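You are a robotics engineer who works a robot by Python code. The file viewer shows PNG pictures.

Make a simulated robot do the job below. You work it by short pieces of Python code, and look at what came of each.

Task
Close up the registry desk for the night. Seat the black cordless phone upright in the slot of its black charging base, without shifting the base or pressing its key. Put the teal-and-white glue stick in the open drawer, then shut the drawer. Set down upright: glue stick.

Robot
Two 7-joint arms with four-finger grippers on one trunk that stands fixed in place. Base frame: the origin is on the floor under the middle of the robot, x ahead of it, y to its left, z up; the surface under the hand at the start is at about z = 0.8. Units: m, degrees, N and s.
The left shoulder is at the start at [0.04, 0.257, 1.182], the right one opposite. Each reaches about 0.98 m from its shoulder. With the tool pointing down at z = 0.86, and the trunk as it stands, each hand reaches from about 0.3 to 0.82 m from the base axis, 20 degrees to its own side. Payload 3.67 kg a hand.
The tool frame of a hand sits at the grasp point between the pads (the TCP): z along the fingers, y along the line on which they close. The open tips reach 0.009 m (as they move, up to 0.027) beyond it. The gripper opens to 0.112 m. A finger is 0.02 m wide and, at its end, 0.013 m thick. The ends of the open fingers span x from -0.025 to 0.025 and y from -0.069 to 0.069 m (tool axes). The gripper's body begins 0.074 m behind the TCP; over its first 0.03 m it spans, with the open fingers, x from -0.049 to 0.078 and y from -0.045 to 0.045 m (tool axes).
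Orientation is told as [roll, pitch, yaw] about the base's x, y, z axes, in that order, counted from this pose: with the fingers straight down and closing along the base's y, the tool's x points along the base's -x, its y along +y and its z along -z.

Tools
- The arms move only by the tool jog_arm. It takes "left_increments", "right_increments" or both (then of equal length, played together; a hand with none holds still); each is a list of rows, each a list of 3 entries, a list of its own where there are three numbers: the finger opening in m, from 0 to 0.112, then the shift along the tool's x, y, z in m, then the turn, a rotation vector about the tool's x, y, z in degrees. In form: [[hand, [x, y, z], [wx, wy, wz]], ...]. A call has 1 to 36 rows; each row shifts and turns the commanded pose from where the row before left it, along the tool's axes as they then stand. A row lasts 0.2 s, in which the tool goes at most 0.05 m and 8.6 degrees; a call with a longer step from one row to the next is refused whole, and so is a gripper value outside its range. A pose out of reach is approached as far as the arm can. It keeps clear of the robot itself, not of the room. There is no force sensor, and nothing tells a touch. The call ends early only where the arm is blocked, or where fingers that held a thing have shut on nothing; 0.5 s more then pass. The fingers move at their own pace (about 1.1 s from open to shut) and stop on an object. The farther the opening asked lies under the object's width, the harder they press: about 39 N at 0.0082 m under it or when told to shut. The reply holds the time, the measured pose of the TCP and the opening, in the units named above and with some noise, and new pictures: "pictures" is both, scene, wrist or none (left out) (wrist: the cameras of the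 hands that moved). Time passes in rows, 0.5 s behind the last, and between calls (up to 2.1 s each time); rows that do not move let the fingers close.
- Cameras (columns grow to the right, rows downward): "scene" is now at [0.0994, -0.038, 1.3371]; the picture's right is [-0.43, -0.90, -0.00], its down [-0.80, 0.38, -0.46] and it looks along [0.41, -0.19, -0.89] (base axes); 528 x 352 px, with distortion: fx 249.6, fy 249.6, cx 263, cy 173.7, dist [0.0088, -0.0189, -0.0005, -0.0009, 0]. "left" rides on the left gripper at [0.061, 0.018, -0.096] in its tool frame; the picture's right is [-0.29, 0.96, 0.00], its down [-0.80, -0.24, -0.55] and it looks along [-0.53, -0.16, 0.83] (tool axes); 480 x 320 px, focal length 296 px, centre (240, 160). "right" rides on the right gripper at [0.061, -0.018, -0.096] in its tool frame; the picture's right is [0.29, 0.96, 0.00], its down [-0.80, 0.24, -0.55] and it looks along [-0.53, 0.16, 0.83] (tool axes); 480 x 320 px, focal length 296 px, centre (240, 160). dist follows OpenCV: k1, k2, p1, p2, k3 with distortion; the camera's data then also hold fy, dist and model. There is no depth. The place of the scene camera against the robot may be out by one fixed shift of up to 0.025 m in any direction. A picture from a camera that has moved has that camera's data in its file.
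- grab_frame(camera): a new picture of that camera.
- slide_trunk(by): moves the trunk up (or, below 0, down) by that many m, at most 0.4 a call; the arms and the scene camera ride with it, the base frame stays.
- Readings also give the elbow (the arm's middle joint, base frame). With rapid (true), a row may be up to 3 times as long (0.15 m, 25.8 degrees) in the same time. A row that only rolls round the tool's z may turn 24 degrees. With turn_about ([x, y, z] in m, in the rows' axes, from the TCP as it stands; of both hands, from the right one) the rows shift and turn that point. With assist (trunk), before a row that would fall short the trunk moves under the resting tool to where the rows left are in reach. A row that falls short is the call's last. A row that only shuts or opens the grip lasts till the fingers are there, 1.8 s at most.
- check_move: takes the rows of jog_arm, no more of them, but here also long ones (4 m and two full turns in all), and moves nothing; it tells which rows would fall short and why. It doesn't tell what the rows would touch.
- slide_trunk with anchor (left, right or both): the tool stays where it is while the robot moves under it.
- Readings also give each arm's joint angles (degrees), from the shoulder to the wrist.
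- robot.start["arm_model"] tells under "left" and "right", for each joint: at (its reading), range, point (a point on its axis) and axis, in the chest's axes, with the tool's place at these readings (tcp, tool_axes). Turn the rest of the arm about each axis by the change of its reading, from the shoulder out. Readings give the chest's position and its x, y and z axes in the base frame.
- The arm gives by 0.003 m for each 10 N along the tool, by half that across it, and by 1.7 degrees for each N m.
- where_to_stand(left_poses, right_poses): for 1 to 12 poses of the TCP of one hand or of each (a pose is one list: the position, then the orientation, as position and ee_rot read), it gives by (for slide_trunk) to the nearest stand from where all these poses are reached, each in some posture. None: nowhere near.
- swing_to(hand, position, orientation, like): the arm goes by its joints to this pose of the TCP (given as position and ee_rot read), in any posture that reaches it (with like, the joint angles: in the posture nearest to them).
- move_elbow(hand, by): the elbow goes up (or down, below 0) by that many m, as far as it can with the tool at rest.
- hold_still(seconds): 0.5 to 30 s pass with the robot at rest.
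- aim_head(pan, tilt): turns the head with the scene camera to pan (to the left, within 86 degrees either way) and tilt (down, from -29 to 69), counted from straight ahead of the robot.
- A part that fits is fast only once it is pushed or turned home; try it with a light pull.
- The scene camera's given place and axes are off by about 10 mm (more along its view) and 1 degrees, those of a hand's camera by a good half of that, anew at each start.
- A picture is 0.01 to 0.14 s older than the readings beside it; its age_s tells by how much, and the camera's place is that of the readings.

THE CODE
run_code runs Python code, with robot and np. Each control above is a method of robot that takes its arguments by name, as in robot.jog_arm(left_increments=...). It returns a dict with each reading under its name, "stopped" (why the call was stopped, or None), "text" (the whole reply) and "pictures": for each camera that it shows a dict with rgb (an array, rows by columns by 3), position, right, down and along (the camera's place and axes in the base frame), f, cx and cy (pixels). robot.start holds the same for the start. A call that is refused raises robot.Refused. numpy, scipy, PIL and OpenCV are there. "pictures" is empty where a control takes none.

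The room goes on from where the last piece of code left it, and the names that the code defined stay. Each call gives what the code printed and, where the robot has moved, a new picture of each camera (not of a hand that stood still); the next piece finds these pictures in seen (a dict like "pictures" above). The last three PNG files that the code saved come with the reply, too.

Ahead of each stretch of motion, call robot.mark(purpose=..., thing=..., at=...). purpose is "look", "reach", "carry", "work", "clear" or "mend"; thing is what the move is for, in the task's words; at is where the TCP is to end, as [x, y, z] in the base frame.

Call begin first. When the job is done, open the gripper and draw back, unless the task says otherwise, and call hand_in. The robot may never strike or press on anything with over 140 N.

Request:
begin()

```text
The code runs in /workdir/runs/start0.
time: 0.0
left_position: [0.5045, -0.042, 1.0256]
left_ee_rot: [0.1, 0.0, 0.1]
left_width: 0.1121
left_joint angles: [86.1, 17.9, -76.9, 95.9, -92.7, 102.1, -102.8]
left_elbow: [0.3863, 0.3328, 1.1649]
right_position: [0.4175, -0.567, 1.1317]
right_ee_rot: [0.2, 0.1, 0.0]
right_width: 0.1118
right_joint angles: [25.9, 111.5, -15.8, 104.4, 111.5, -95.8, 7.8]
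right_elbow: [0.0168, -0.5885, 1.3041]
trunk travel left (down, up): [-0.303, 0.211]
chest position: [0.0042, -0.0029, 1.1811]
chest axes: [[1.0, 0.0, -0.0039], [0.0, 1.0, 0.0022], [0.0039, -0.0022, 1.0]]
head pan, tilt: [-25.3, 62.6]
at 0 s; pictures: scene, right, left
```

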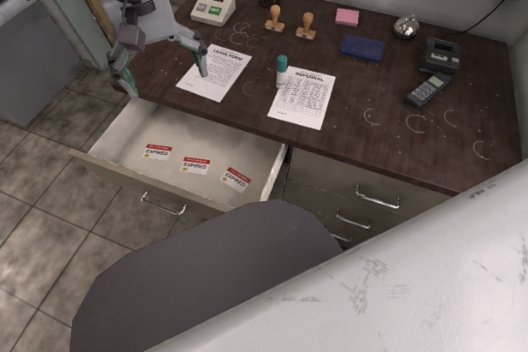

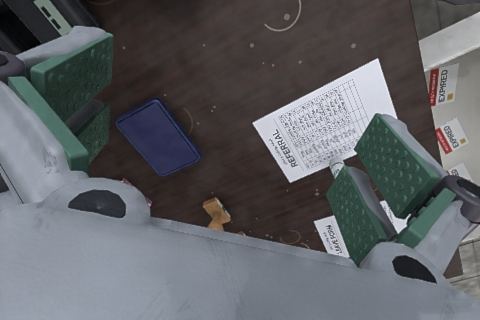

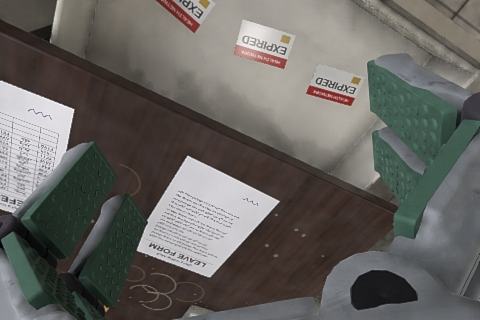

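```python
import numpy as np, cv2
from PIL import Image
print(robot.start.keys())
for k,v in robot.start.items():
    if k not in('pictures',): print(k, v)
for k,v in robot.start['pictures'].items():
    print(k,{a:(b if a!='rgb' else b.shape) for a,b in v.items()})
def save(p,name,s=3,box=None):
    im=Image.fromarray(np.asarray(p['rgb']).astype(np.uint8))
    if box: im=im.crop(box)
    im=im.resize((im.width*s,im.height*s),Image.BICUBIC); im.save(name)
P0=robot.start['pictures']
save(P0['scene'],'s.png',3)
save(P0['scene'],'s2.png',8,(380,15,500,125))
```

```text
dict_keys(['stopped', 'text', 'time', 'left_position', 'left_ee_rot', 'left_width', 'left_joint angles', 'left_elbow', 'right_position', 'right_ee_rot', 'right_width', 'right_joint angles', 'right_elbow', 'trunk travel left (down, up)', 'chest position', 'chest axes', 'head pan, tilt', 'pictures', 'arm_model'])
stopped None
text time: 0.0
left_position: [0.5045, -0.042, 1.0256]
left_ee_rot: [0.1, 0.0, 0.1]
left_width: 0.1121
left_joint angles: [86.1, 17.9, -76.9, 95.9, -92.7, 102.1, -102.8]
left_elbow: [0.3863, 0.3328, 1.1649]
right_position: [0.4175, -0.567, 1.1317]
right_ee_rot: [0.2, 0.1, 0.0]
right_width: 0.1118
right_joint angles: [25.9, 111.5, -15.8, 104.4, 111.5, -95.8, 7.8]
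right_elbow: [0.0168, -0.5885, 1.3041]
trunk travel left (down, up): [-0.303, 0.211]
chest position: [0.0042, -0.0029, 1.1811]
chest axes: [[1.0, 0.0, -0.0039], [0.0, 1.0, 0.0022], [0.0039, -0.0022, 1.0]]
head pan, tilt: [-25.3, 62.6]
time 0.0
left_position [0.5045, -0.042, 1.0256]
left_ee_rot [0.1, 0.0, 0.1]
left_width 0.1121
left_joint angles [86.1, 17.9, -76.9, 95.9, -92.7, 102.1, -102.8]
left_elbow [0.3863, 0.3328, 1.1649]
right_position [0.4175, -0.567, 1.1317]
right_ee_rot [0.2, 0.1, 0.0]
right_width 0.1118
right_joint angles [25.9, 111.5, -15.8, 104.4, 111.5, -95.8, 7.8]
right_elbow [0.0168, -0.5885, 1.3041]
trunk travel left (down, up) [-0.303, 0.211]
chest position [0.0042, -0.0029, 1.1811]
chest axes [[1.0, 0.0, -0.0039], [0.0, 1.0, 0.0022], [0.0039, -0.0022, 1.0]]
head pan, tilt [-25.3, 62.6]
arm_model {'left': {'at': [86.09, 17.93, -76.86, 95.91, -92.69, 102.13, -102.76], 'range': [[-66.0, 170.0], [-23.0, 147.0], [-147.0, 147.0], [2.0, 144.0], [-164.0, 164.0], [-115.0, 115.0], [-172.0, 172.0]], 'point': [[0.0354, 0.1837, 0.0007], [0.0354, 0.2592, 0.0005], [0.1355, 0.2916, -0.006], [0.3793, 0.3374, -0.0145], [0.4383, 0.2224, 0.0117], [0.4965, -0.0365, 0.07], [0.4969, -0.0367, 0.015]], 'axis': [[0.0, -1.0, 0.0022], [0.0644, 0.0022, 0.9979], [-0.9495, -0.3077, 0.0619], [0.0071, -0.2184, -0.9758], [-0.2144, 0.9528, -0.2148], [0.9753, 0.2208, 0.0057], [-0.0067, 0.0034, 1.0]], 'slides': [False, False, False, False, False, False, False], 'tcp': [0.498, -0.0372, -0.1515], 'tool_axes': [[-1.0, 0.0, -0.0067], [0.0, 1.0, -0.0034], [0.0067, -0.0034, -1.0]]}, 'right': {'at': [25.89, 111.45, -15.8, 104.36, 111.55, -95.85, 7.77], 'range': [[-66.0, 170.0], [-23.0, 147.0], [-147.0, 147.0], [2.0, 144.0], [-164.0, 164.0], [-115.0, 115.0], [-172.0, 172.0]], 'point': [[0.0354, -0.1784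, 0.0015], [0.0354, -0.2539, 0.0016], [0.0185, -0.352, 0.0365], [0.0104, -0.584, 0.1241], [0.1391, -0.5967, 0.1498], [0.4067, -0.5601, 0.1792], [0.4071, -0.5603, 0.1242]], 'axis': [[0.0, -1.0, 0.0022], [-0.898, -0.001, -0.4401], [-0.161, -0.93, 0.3305], [-0.1496, 0.3539, 0.9232], [0.985, 0.1346, 0.108], [0.1349, -0.9908, 0.0039], [0.0066, -0.0031, -1.0]], 'slides': [False, False, False, False, False, False, False], 'tcp': [0.4082, -0.5608, -0.0423], 'tool_axes': [[-1.0, 0.0003, -0.0066], [0.0003, 1.0, -0.0031], [0.0066, -0.0031, -1.0]]}}
scene {'position': array([ 0.0994, -0.038 ,  1.3371]), 'right': array([-4.274e-01, -9.041e-01, -4.000e-04]), 'down': array([-0.8043,  0.3804, -0.4565]), 'along': array([ 0.4128, -0.1948, -0.8897]), 'f': 249.6, 'cx': 263.0, 'cy': 173.7, 'fy': 249.6, 'dist': array([ 0.0088, -0.0189, -0.0005, -0.0009,  0.    ]), 'model': 'radial', 'age_s': 0.042, 'rgb': (352, 528, 3)}
right {'position': array([ 0.355 , -0.5838,  1.2277]), 'right': array([-0.2874,  0.9578,  0.0012]), 'down': array([0.7973, 0.2386, 0.5544]), 'along': array([ 0.5307,  0.1603, -0.8323]), 'f': 296.3, 'cx': 240.0, 'cy': 160.0, 'age_s': 0.019, 'rgb': (320, 480, 3)}
left {'position': array([ 0.4456, -0.0231,  1.1206]), 'right': array([0.2879, 0.9576, 0.0016]), 'down': array([ 0.7979, -0.2409,  0.5526]), 'along': array([ 0.5296, -0.1579, -0.8334]), 'f': 296.3, 'cx': 240.0, 'cy': 160.0, 'age_s': 0.038, 'rgb': (320, 480, 3)}
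at 0 s; pictures: s.png, s2.png
```

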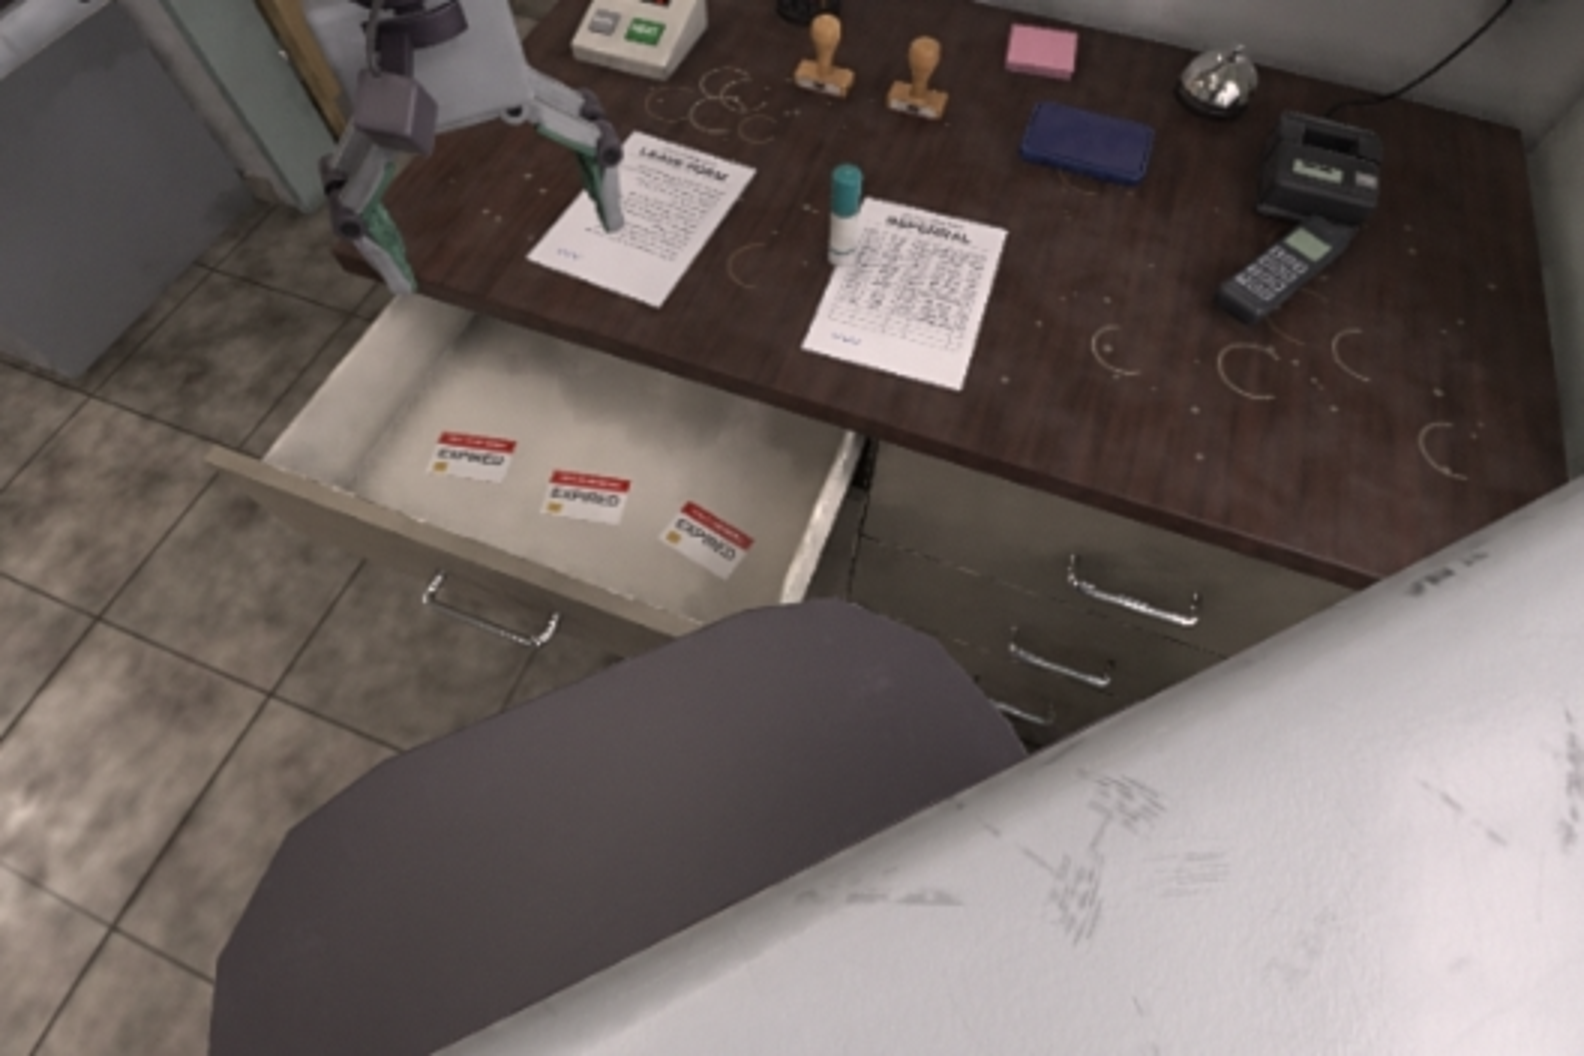

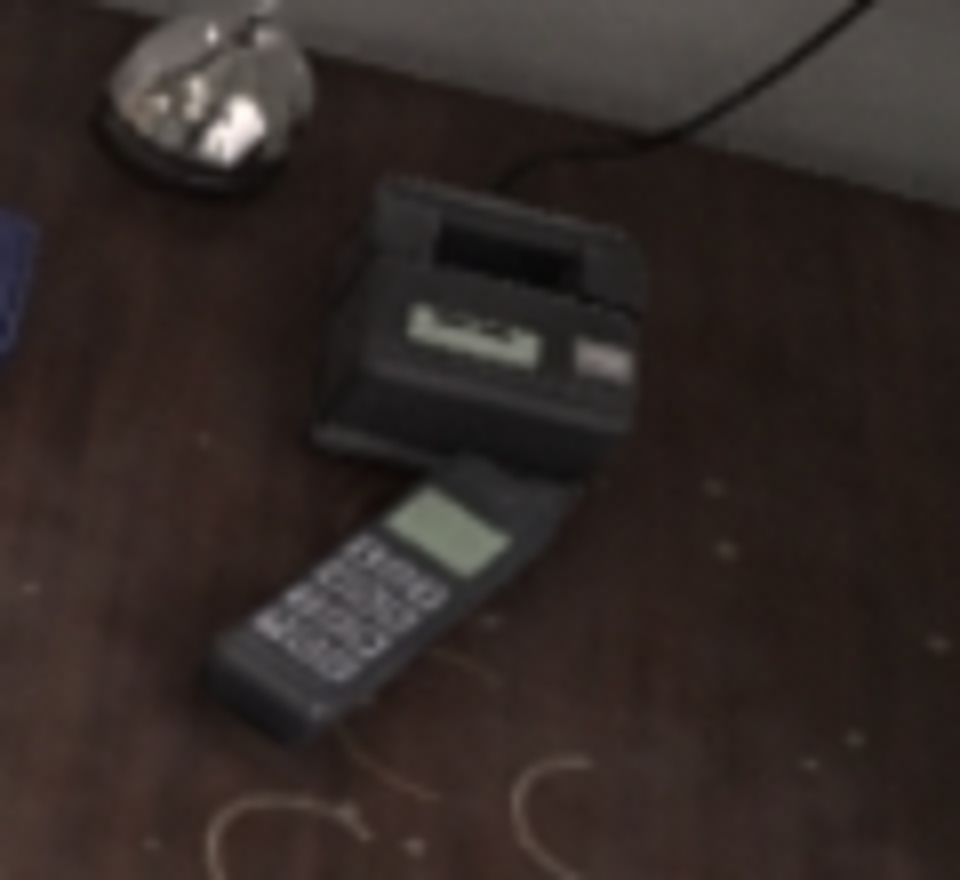

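```python
from scipy.spatial.transform import Rotation as Rot
np.set_printoptions(precision=4,suppress=True)
def ray(p,u,v):
    x=(u-p['cx'])/p['f']; y=(v-p['cy'])/p.get('fy',p['f'])
    if 'dist' in p and p['dist'] is not None:
        K=np.array([[p['f'],0,p['cx']],[0,p.get('fy',p['f']),p['cy']],[0,0,1]])
        x,y=cv2.undistortPoints(np.array([[[u,v]]],float),K,np.array(p['dist'],float))[0,0]
    d=np.array(p['right'])*x+np.array(p['down'])*y+np.array(p['along'])
    return np.array(p['position'],float),d/np.linalg.norm(d)
def onz(p,u,v,z):
    o,d=ray(p,u,v); return o+d*(z-o[2])/d[2]
def proj(p,X):
    X=np.atleast_2d(X)-np.array(p['position'])
    c=np.stack([X@p['right'],X@p['down'],X@p['along']],1)
    K=np.array([[p['f'],0,p['cx']],[0,p.get('fy',p['f']),p['cy']],[0,0,1]])
    dist=np.array(p['dist'],float) if p.get('dist') is not None else np.zeros(5)
    return cv2.projectPoints(c,np.zeros(3),np.zeros(3),K,dist)[0][:,0]
def tri(*obs):
    A=np.zeros((3,3));b=np.zeros(3)
    for p,u,v in obs:
        o,d=ray(p,u,v); M=np.eye(3)-np.outer(d,d);A+=M;b+=M@o
    X=np.linalg.solve(A,b)
    return X,[np.round(proj(p,X)[0]-[u,v],1) for p,u,v in obs]
def saveg(p,name,s=3,box=None,g=1.0,grid=0):
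    a=np.asarray(p['rgb']).astype(float)/255
    im=Image.fromarray((a**g*255).astype(np.uint8))
    if box is None: box=(0,0,im.width,im.height)
    im=im.crop(box)
    im=im.resize((im.width*s,im.height*s),Image.BICUBIC)
    if grid:
        from PIL import ImageDraw
        d=ImageDraw.Draw(im)
        for x in range(-(-box[0]//grid)*grid,box[2],grid):
            X=(x-box[0]+.5)*s; d.line([X,0,X,8],fill='yellow'); d.text((X+2,8),str(x),fill='yellow')
            for y in range(-(-box[1]//grid)*grid,box[3],grid):
                Y=(y-box[1]+.5)*s; d.ellipse([X-1,Y-1,X+1,Y+1],fill='yellow')
        for y in range(-(-box[1]//grid)*grid,box[3],grid):
            Y=(y-box[1]+.5)*s; d.line([0,Y,8,Y],fill='yellow'); d.text((9,Y-5),str(y),fill='yellow')
    im.save(name)
saveg(P0['right'],'r.png',3,g=.7)
saveg(P0['left'],'l.png',3,g=.8)
```

```text
at 0 s; pictures: r.png, l.png
```

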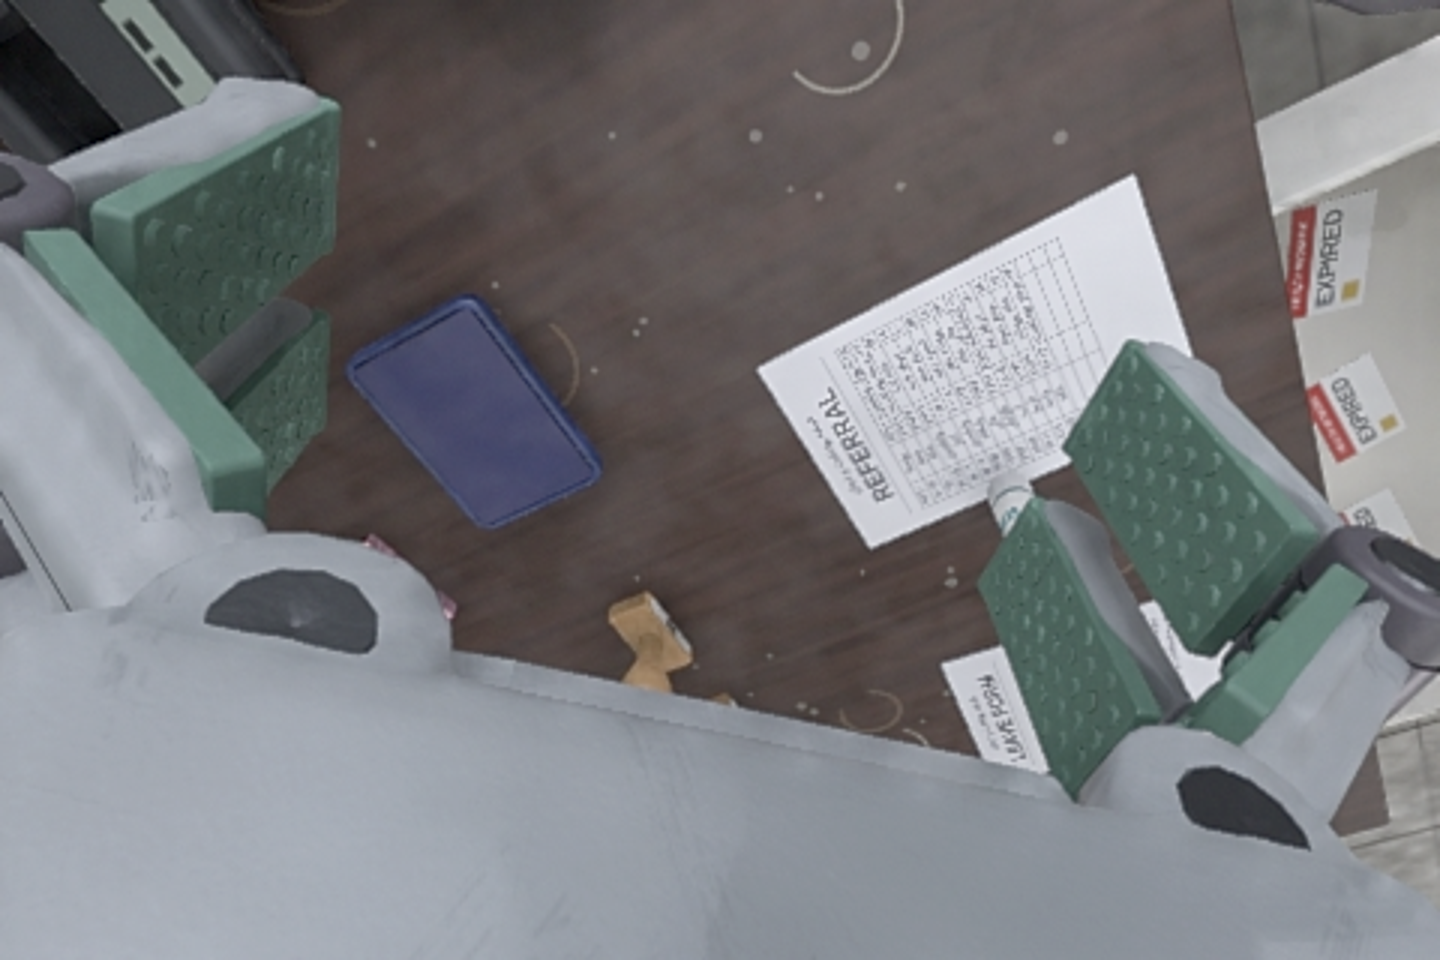

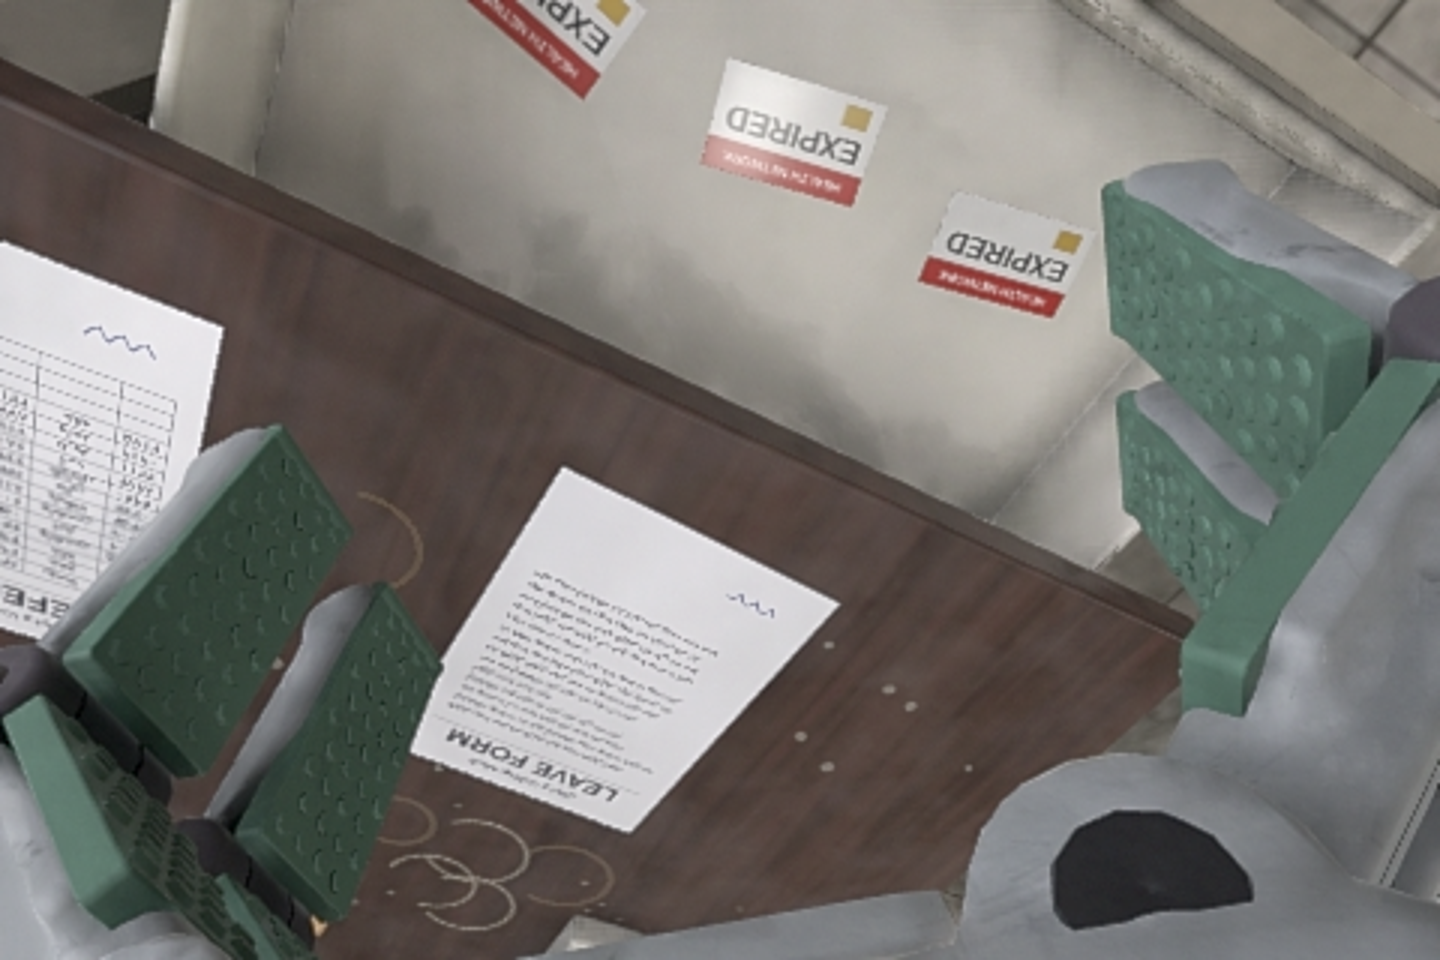

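```python
S,R_,L_=P0['scene'],P0['right'],P0['left']
def q(p,X,Y,s=3,o=(0,0)): return (p,X/s-.5+o[0],Y/s-.5+o[1])
print('ref TR',tri(q(S,1008,230),q(R_,757,370)))
print('ref TL',tri(q(S,868,197),q(R_,872,549)))
print('ref BR',tri(q(S,961,390),q(R_,1134,174)))
print('ref BL',tri(q(S,803,347),q(L_,224,327)))
print('lv BR',tri(q(S,659,307),q(L_,563,466)))
print('lv BL',tri(q(S,527,258),q(L_,841,603)))
print('lv TL',tri(q(S,633,131),q(L_,630,833)))
print('lv TR',tri(q(S,757,168),q(L_,410,750),q(R_,942,663)), tri(q(L_,410,750),q(R_,942,663)))
print('card2 gold',tri(q(S,555,508),q(L_,856,118),q(R_,1389,422)),tri(q(L_,856,118),q(R_,1389,422)))
print('card3 gold',tri(q(S,673,538),q(L_,614,9),q(R_,1350,290)),tri(q(L_,614,9),q(R_,1350,290)))
print('card1 gold',tri(q(S,440,467),q(L_,1067,242)))
```

```text
ref TR (array([ 0.559 , -0.5018,  0.7922]), [array([0.3, 0.4]), array([0. , 0.9])])
ref TL (array([ 0.6585, -0.3943,  0.7929]), [array([0.7, 1.2]), array([0.1, 2.2])])
ref BR (array([ 0.4093, -0.3573,  0.7858]), [array([0.5, 0.5]), array([-0.1,  1.4])])
ref BL (array([ 0.5265, -0.2555,  0.7805]), [array([ 0.8, -1.7]), array([ 2.7, -3.5])])
lv BR (array([ 0.6283, -0.1484,  0.7833]), [array([ 0.8, -1.4]), array([ 2.2, -2.6])])
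lv BL (array([ 0.7529, -0.0491,  0.7757]), [array([ 0.6, -0.5]), array([ 1.2, -0.8])])
lv TL (array([ 0.8804, -0.2108,  0.789 ]), [array([-0.1, -1. ]), array([ 0.1, -1.7])])
lv TR (array([ 0.7582, -0.3038,  0.7879]), [array([-1.5,  1.2]), array([-5.2, -8.5]), array([-1.5,  8. ])]) (array([ 0.7603, -0.3003,  0.7843]), [array([-2.1, -9.8]), array([-0.8,  7.7])])
card2 gold (array([0.5513, 0.0223, 0.6228]), [array([2.2, 0.4]), array([ 1.9, -7.7]), array([-2.4,  5.4])]) (array([0.549 , 0.0176, 0.6246]), [array([-1.2, -8.1]), array([-3. ,  4.5])])
card3 gold (array([ 0.4665, -0.0807,  0.6212]), [array([ 2.2, -0.3]), array([ 1.9, -9.1]), array([-3.1,  5.3])]) (array([ 0.4653, -0.0858,  0.6248]), [array([-1.9, -8.7]), array([-3.7,  4.8])])
card1 gold (array([0.6689, 0.1269, 0.6095]), [array([ 1.4, -0.1]), array([ 2.7, -0.1])])
at 0 s; pictures: none, as the robot has not moved
```

```python
def grab(cam,n=6):
    ps=[]
    for i in range(n):
        r=robot.grab_frame(camera=cam); ps.append(r['pictures'][cam])
    p=dict(ps[-1]); p['rgb']=np.mean([x['rgb'] for x in ps],0)
    for k in('position','right','down','along'):
        p[k]=np.mean([x[k] for x in ps],0)
    return p,r
Sa,r=grab('scene',10)
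print({k:v for k,v in r.items() if k!='pictures'})
print({k:v for k,v in Sa.items() if k!='rgb'})
def ortho(p,z,x0,x1,y0,y1,res=.001,g=.7,name='o.png',step=.05):
    xs=np.arange(x1,x0,-res); ys=np.arange(y1,y0,-res)
    X,Y=np.meshgrid(xs,ys,indexing='ij')
    uv=proj(p,np.stack([X.ravel(),Y.ravel(),np.full(X.size,z)],1)).reshape(X.shape+(2,)).astype(np.float32)
    im=cv2.remap(((np.asarray(p['rgb'])/255.)**g*255).astype(np.uint8),uv[...,0],uv[...,1],cv2.INTER_CUBIC)
    for x in np.arange(np.ceil(x0/step)*step,x1,step):
        cv2.putText(im,'%.2f'%x,(0,int((x1-x)/res)+4),0,.4,(255,255,0))
        for y in np.arange(np.ceil(y0/step)*step,y1,step):
            cv2.circle(im,(int((y1-y)/res),int((x1-x)/res)),1,(255,255,0),-1)
    for y in np.arange(np.ceil(y0/step)*step,y1,step):
        cv2.putText(im,'%.2f'%y,(int((y1-y)/res)-18,12),0,.4,(255,255,0))
    Image.fromarray(im).save(name); return im
ortho(Sa,.79,0,1.1,-1.2,.3,.00125,step=.1)
saveg(Sa,'s2.png',10,(395,25,475,115),g=.55,grid=10)
```

```text
{'stopped': None, 'text': 'taken', 'taken': ''}
{'position': array([ 0.0994, -0.038 ,  1.3371]), 'right': array([-0.4274, -0.9041, -0.0004]), 'down': array([-0.8043,  0.3804, -0.4565]), 'along': array([ 0.4128, -0.1948, -0.8897]), 'f': 249.6, 'cx': 263.0, 'cy': 173.7, 'fy': 249.6, 'dist': array([ 0.0088, -0.0189, -0.0005, -0.0009,  0.    ]), 'model': 'radial', 'age_s': 0.042}
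at 0 s; pictures: o.png, s2.png
```

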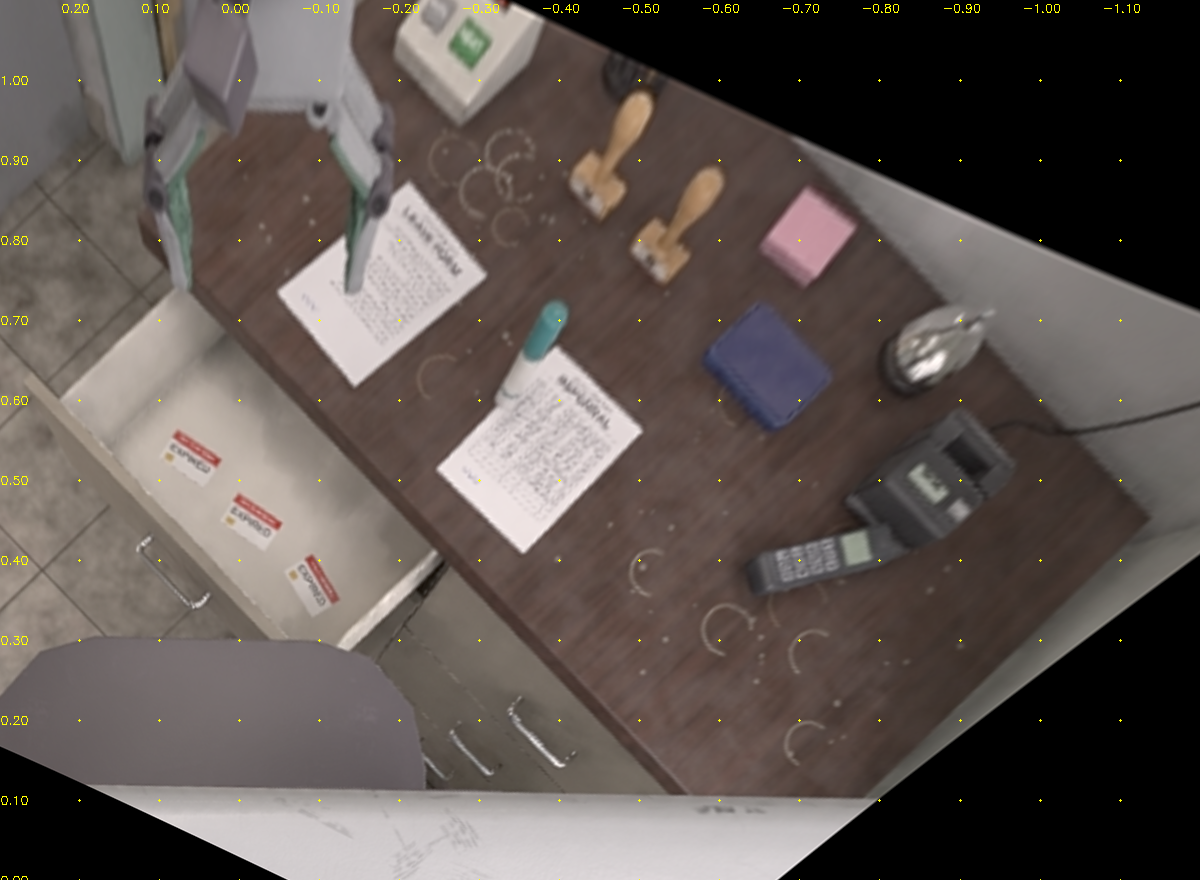

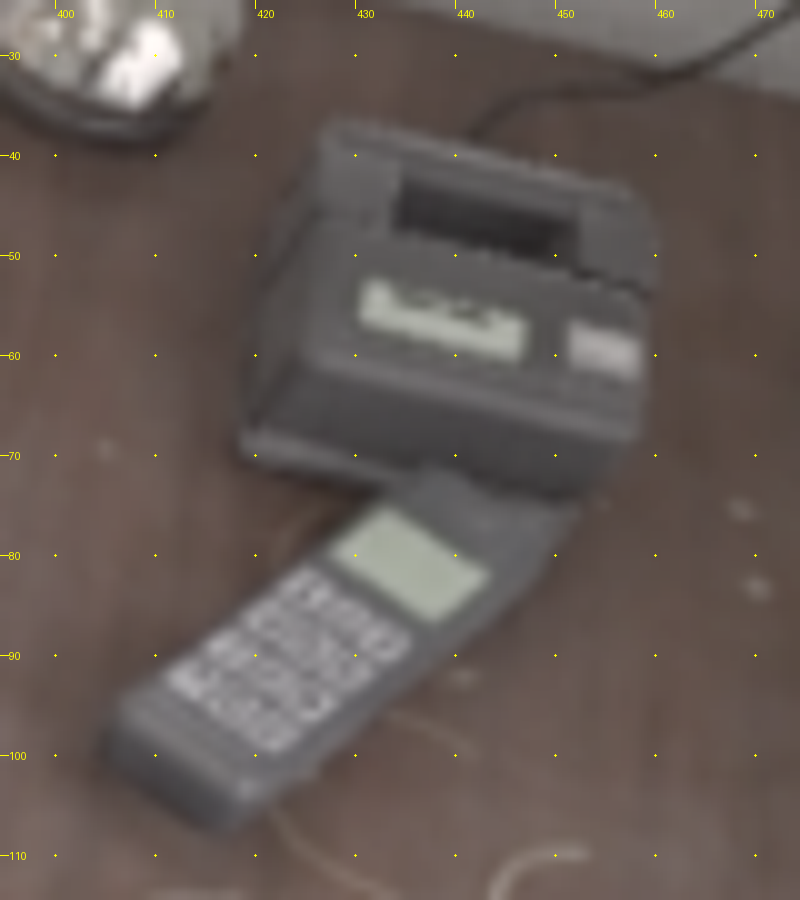

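```python
Ra,_=grab('right',6); La,_=grab('left',6)
robot.mark(purpose='look',thing='black cordless phone and charging base',at=[0.4175,-0.567,1.1317])
r=robot.aim_head(pan=-68,tilt=35)
print(r['text'])
Sb,_=grab('scene',10)
print({k:v for k,v in Sb.items() if k!='rgb'})
saveg(Sb,'s.png',3,g=.7)
```

```text
time: 1.5
left_position: [0.5046, -0.0419, 1.0255]
left_ee_rot: [0.1, 0.0, 0.1]
left_width: 0.1121
left_joint angles: [86.1, 17.9, -76.9, 95.8, -92.6, 102.2, -102.8]
left_elbow: [0.3863, 0.3328, 1.1649]
right_position: [0.4173, -0.5673, 1.1319]
right_ee_rot: [0.2, 0.1, 0.0]
right_width: 0.1118
right_joint angles: [25.9, 111.4, -15.8, 104.3, 111.6, -96.0, 7.7]
right_elbow: [0.0169, -0.5891, 1.3084]
trunk travel left (down, up): [-0.303, 0.211]
chest position: [0.0042, -0.003, 1.1811]
chest axes: [[1.0, 0.0, -0.0039], [0.0, 1.0, 0.0023], [0.0039, -0.0023, 1.0]]
head pan, tilt: [-67.9, 34.9]
{'position': array([ 0.0708, -0.1152,  1.387 ]), 'right': array([-0.9268, -0.3755,  0.0028]), 'down': array([-0.2183,  0.5327, -0.8177]), 'along': array([ 0.3056, -0.7585, -0.5756]), 'f': 249.6, 'cx': 263.0, 'cy': 173.7, 'fy': 249.6, 'dist': array([ 0.0088, -0.0189, -0.0005, -0.0009,  0.    ]), 'model': 'radial', 'age_s': 0.048}
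at 2 s; pictures: scene, s.png
```

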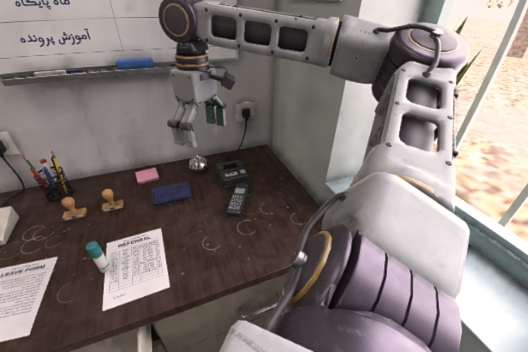

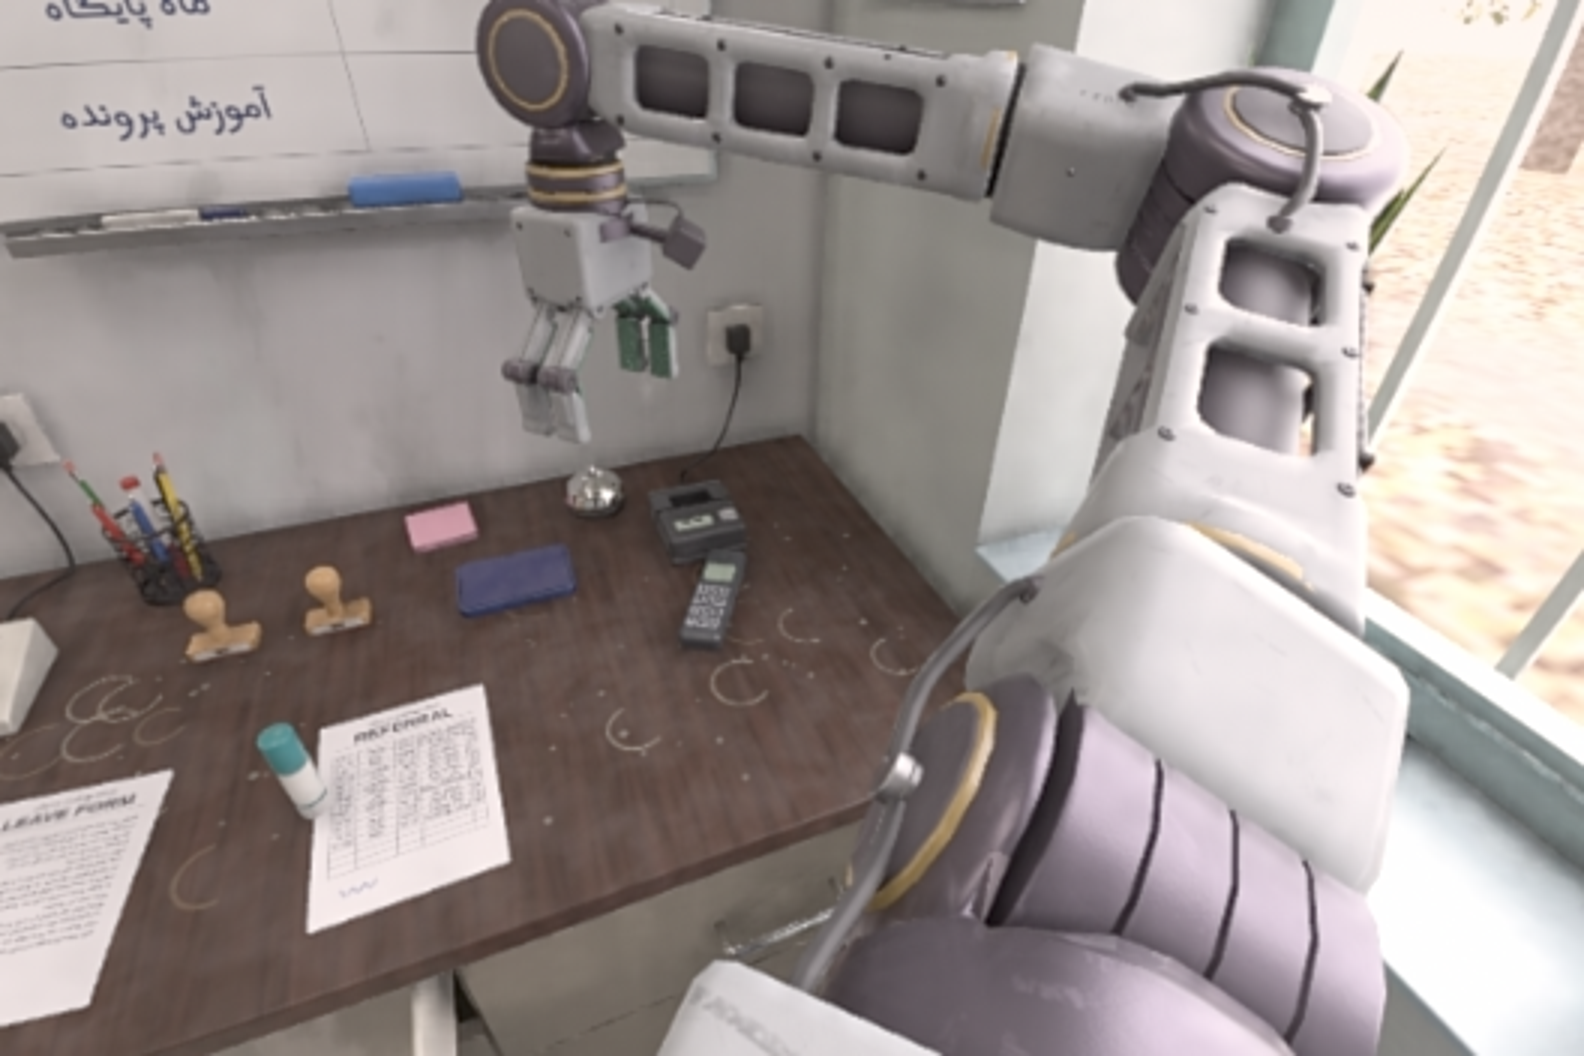

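```python
from scipy.spatial.transform import Slerp
R0=np.diag([-1.,1,-1])
def RfromE(e): return Rot.from_euler('xyz',e,degrees=True).as_matrix()@R0
def EfromR(R): return Rot.from_matrix(R@R0).as_euler('xyz',degrees=True)
def Rtool(yaw,fwd=0,spin=0):
    # fwd>0: fingers lean forward (toward azimuth yaw)
    return Rot.from_euler('z',yaw,degrees=True).as_matrix()@Rot.from_euler('y',-fwd,degrees=True).as_matrix()@R0@Rot.from_euler('z',spin,degrees=True).as_matrix()
state={'r':r}
def pose(h,r=None):
    r=r or state['r']; return np.array(r[h+'_position'],float),RfromE(r[h+'_ee_rot'])
def to_rows(p0,Rr0,poses):
    rows=[];p,R=p0,Rr0
    for (pn,Rn,w) in poses:
        rows.append([float(w),[float(x) for x in R.T@(pn-p)],[float(x) for x in Rot.from_matrix(R.T@Rn).as_rotvec(degrees=True)]])
        p,R=pn,Rn
    return rows
def ease(n):
    t=np.arange(1,n+1)/n
    return .5*t+.5*(3*t*t-2*t**3)
def seg(p0,Ra_,p1,Rb_,w0,w1=None,v=.035,a=6.5,n=None):
    p0=np.array(p0,float);p1=np.array(p1,float)
    if w1 is None:w1=w0
    rv=Rot.from_matrix(Ra_.T@Rb_).as_rotvec()
    if n is None: n=max(1,int(np.ceil(max(np.linalg.norm(p1-p0)/v,np.degrees(np.linalg.norm(rv))/a))))
    return [(p0+(p1-p0)*s,Ra_@Rot.from_rotvec(rv*s).as_matrix(),w0+(w1-w0)*s) for s in ease(n)]
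print('phone bottom top-face corners',onz(Sa,406.5,95.5,.815),onz(Sa,419,104.5,.815))
print('phone top',onz(Sa,437.5,71,.815),onz(Sa,450,78,.815))
print('base foot FL',onz(Sa,418.5,69.5,.79))
for z in(.83,.845):
  print(z,'slot',[onz(Sa,*uv,z) for uv in[(434.5,42),(452.5,46),(452,51.5),(433.5,47.3)]])
  print('top front',onz(Sa,425,60,z),onz(Sa,458,67,z))
print('display left/near corner',tri((Sa,430.3,56.7),q(R_,218,82),q(Sb,677,530)))
print('desk right edge',[onz(*q(Sb,*uv),.79) for uv in[(797,435),(960,618)]])
for z in(.82,.86,.9):print('sill',z,onz(*q(Sb,976,550),z),onz(*q(Sb,1050,532),z))
# hand-eye nominal
def handeye(p,r,h):
    t,R=pose(h,r); C=np.stack([p['right'],p['down'],p['along']],1)
    return R.T@(p['position']-t),R.T@C
HE={h:handeye(P0[h],robot.start,h) for h in('left','right')}
print(HE)
def camat(h,t,R,he=None):
    o,C=he or HE[h]; C=R@C
    return dict(position=t+R@o,right=C[:,0],down=C[:,1],along=C[:,2],f=296.3,cx=240.,cy=160.)
```

```text
phone bottom top-face corners [ 0.3921 -0.6212  0.815 ] [ 0.3513 -0.6304  0.815 ]
phone top [ 0.4302 -0.772   0.815 ] [ 0.392 -0.785  0.815]
base foot FL [ 0.4765 -0.7567  0.79  ]
0.83 slot [array([ 0.5247, -0.8371,  0.83  ]), array([ 0.4863, -0.8762,  0.83  ]), array([ 0.4674, -0.855 ,  0.83  ]), array([ 0.5064, -0.8157,  0.83  ])]
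top front [ 0.4725 -0.7503  0.83  ] [ 0.4079 -0.8197  0.83  ]
0.845 slot [array([ 0.5121, -0.8134,  0.845 ]), array([ 0.4749, -0.8514,  0.845 ]), array([ 0.4565, -0.8309,  0.845 ]), array([ 0.4944, -0.7927,  0.845 ])]
top front [ 0.4615 -0.7292  0.845 ] [ 0.3988 -0.7966  0.845 ]
display left/near corner (array([ 0.4729, -0.7557,  0.8468]), [array([-0.7, -2.2]), array([0.3, 0.1]), array([1.5, 1. ])])
desk right edge [array([ 0.4727, -1.1403,  0.79  ]), array([ 0.1305, -0.797 ,  0.79  ])]
sill 0.82 [ 0.1345 -0.8952  0.82  ] [ 0.053  -0.9701  0.82  ]
sill 0.86 [ 0.13   -0.8401  0.86  ] [ 0.0542 -0.9098  0.86  ]
sill 0.9 [ 0.1255 -0.7851  0.9   ] [ 0.0555 -0.8495  0.9   ]
{'left': (array([ 0.0589,  0.0192, -0.095 ]), array([[-0.2896, -0.7975, -0.5293],
       [ 0.9571, -0.2413, -0.1603],
       [ 0.0001, -0.553 ,  0.8331]])), 'right': (array([ 0.0627, -0.0165, -0.0959]), array([[ 0.2874, -0.7963, -0.5322],
       [ 0.9578,  0.2405,  0.1574],
       [ 0.0026, -0.555 ,  0.8319]]))}
at 2 s; pictures: none, as the robot has not moved
```

```python
ph=np.array([[.392,-.621,.815],[.351,-.630,.815],[.392,-.785,.815],[.430,-.772,.815]])
sl=np.array([[.516,-.821,.84],[.479,-.859,.84],[.460,-.839,.84],[.498,-.80,.84]])
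bs=np.array([[.465,-.736,.84],[.402,-.804,.84],[.475,-.885,.84],[.545,-.815,.84]])
def preview(t,R,polys,h='right'):
    im=np.ascontiguousarray(P0[h]['rgb']).astype(np.uint8).copy(); c=camat(h,np.array(t),R)
    for pl in polys: cv2.polylines(im,[proj(c,pl).astype(np.int32)],True,(255,255,0),1)
    return im
WP=[([.395,-.655,1.05],Rtool(-55,0)),([.405,-.73,.96],Rtool(-76,-4)),([.405,-.745,.89],Rtool(-76,-16)),([.40,-.70,1.0],Rtool(-70,0))]
ims=[preview(t,R,[ph,sl,bs]) for t,R in WP]
Image.fromarray(np.vstack([np.hstack(ims[:2]),np.hstack(ims[2:])])).save('o.png')
p,R=pose('right')
Rg=Rtool(-76,-18)
poses=[(np.array(t),Rr,.112) for t,Rr in WP[:3]]+[(np.array([.40,-.735,.825]),Rg,.08),(np.array([.40,-.735,.93]),Rg,.04),(np.array([.485,-.825,1.0]),Rtool(-46,72),.04),(np.array([.485,-.825,.92]),Rtool(-46,72),.04)]
print(robot.check_move(right_increments=to_rows(p,R,poses)))
```

```text
{'stopped': None, 'text': 'every row is in reach', 'every row is in reach': '', 'pictures': {}}
at 2 s; pictures: scene, o.png
```

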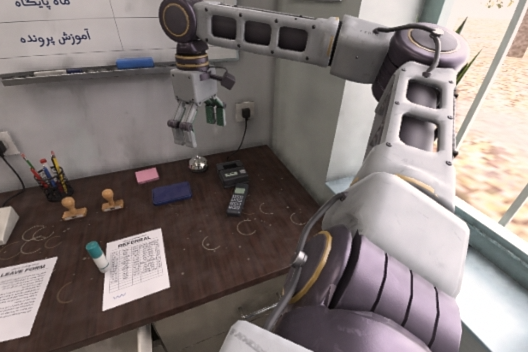

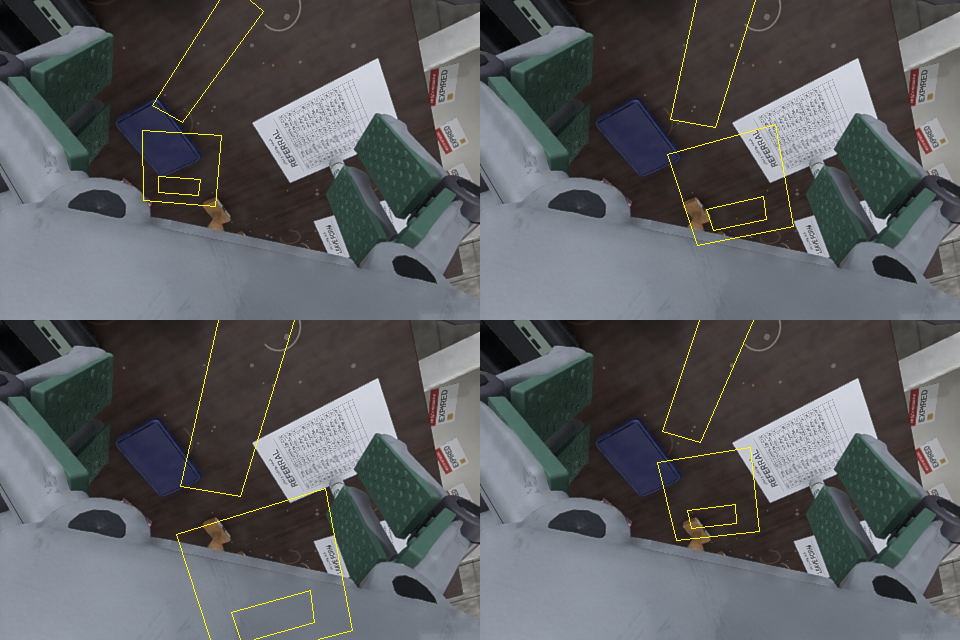

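```python
cmd={'right':pose('right'),'left':pose('left')}
def go(h,poses,show=True,**kw):
    p,R=cmd[h]
    r=robot.jog_arm(**{h+'_increments':to_rows(p,R,poses)},**kw)
    state['r']=r; cmd[h]=(poses[-1][0],poses[-1][1])
    pm,Rm=pose(h)
    if r['stopped']: cmd[h]=(pm,Rm)
    if show:
        print('stopped:',r['stopped'],'| t',r['time'],'pos',pm,'rot',r[h+'_ee_rot'],'w',r[h+'_width'],'\n joints',r[h+'_joint angles'],'elbow',r[h+'_elbow'],'chest',r['chest position'])
        print(' err mm',np.round((pm-poses[-1][0])*1000,1),'deg',np.round(Rot.from_matrix(Rm@poses[-1][1].T).as_rotvec(degrees=True),2))
    return r
views={}
def snap(name,h,n=6):
    p,_=grab(h,n); p['tool']=pose(h); p['hand']=h; views[name]=p; return p
for nm,p,h in(('R0',Ra,'right'),('L0',La,'left')):
    p['tool']=pose(h,robot.start);p['hand']=h;views[nm]=p
robot.mark(purpose='reach',thing='black cordless phone',at=[0.40,-0.735,0.825])
r=go('right',seg(*cmd['right'],[.395,-.645,1.055],Rtool(-55,0),.112))
print(r['text'])
p=snap('R1','right'); saveg(p,'r.png',3,g=.65)
saveg(p,'r2.png',6,(120,0,290,225),g=.55,grid=10)
```

```text
stopped: None | t 4.5 pos [ 0.3938 -0.6425  1.0553] rot [-0.3, -0.3, -55.0] w 0.1118 
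 joints [27.0, 118.1, -34.1, 101.5, 113.2, -81.4, 50.2] elbow [-0.004, -0.576, 1.3265] chest [0.0039, -0.003, 1.1807]
 err mm [-1.2  2.5  0.3] deg [-0.42  0.07 -0.  ]
time: 4.5
left_position: [0.5044, -0.0418, 1.0256]
left_ee_rot: [0.1, 0.0, 0.1]
left_width: 0.1121
left_joint angles: [86.1, 17.9, -76.8, 95.8, -92.6, 102.2, -102.8]
left_elbow: [0.3863, 0.3328, 1.1649]
right_position: [0.3938, -0.6425, 1.0553]
right_ee_rot: [-0.3, -0.3, -55.0]
right_width: 0.1118
right_joint angles: [27.0, 118.1, -34.1, 101.5, 113.2, -81.4, 50.2]
right_elbow: [-0.004, -0.576, 1.3265]
right joints allow a turn about the tool's z of: [140.0, -220.0]
trunk travel left (down, up): [-0.303, 0.211]
chest position: [0.0039, -0.003, 1.1807]
chest axes: [[1.0, 0.0, -0.0037], [0.0, 1.0, 0.0023], [0.0037, -0.0023, 1.0]]
head pan, tilt: [-68.0, 34.9]
at 4 s; pictures: scene, right, r.png, r2.png
```

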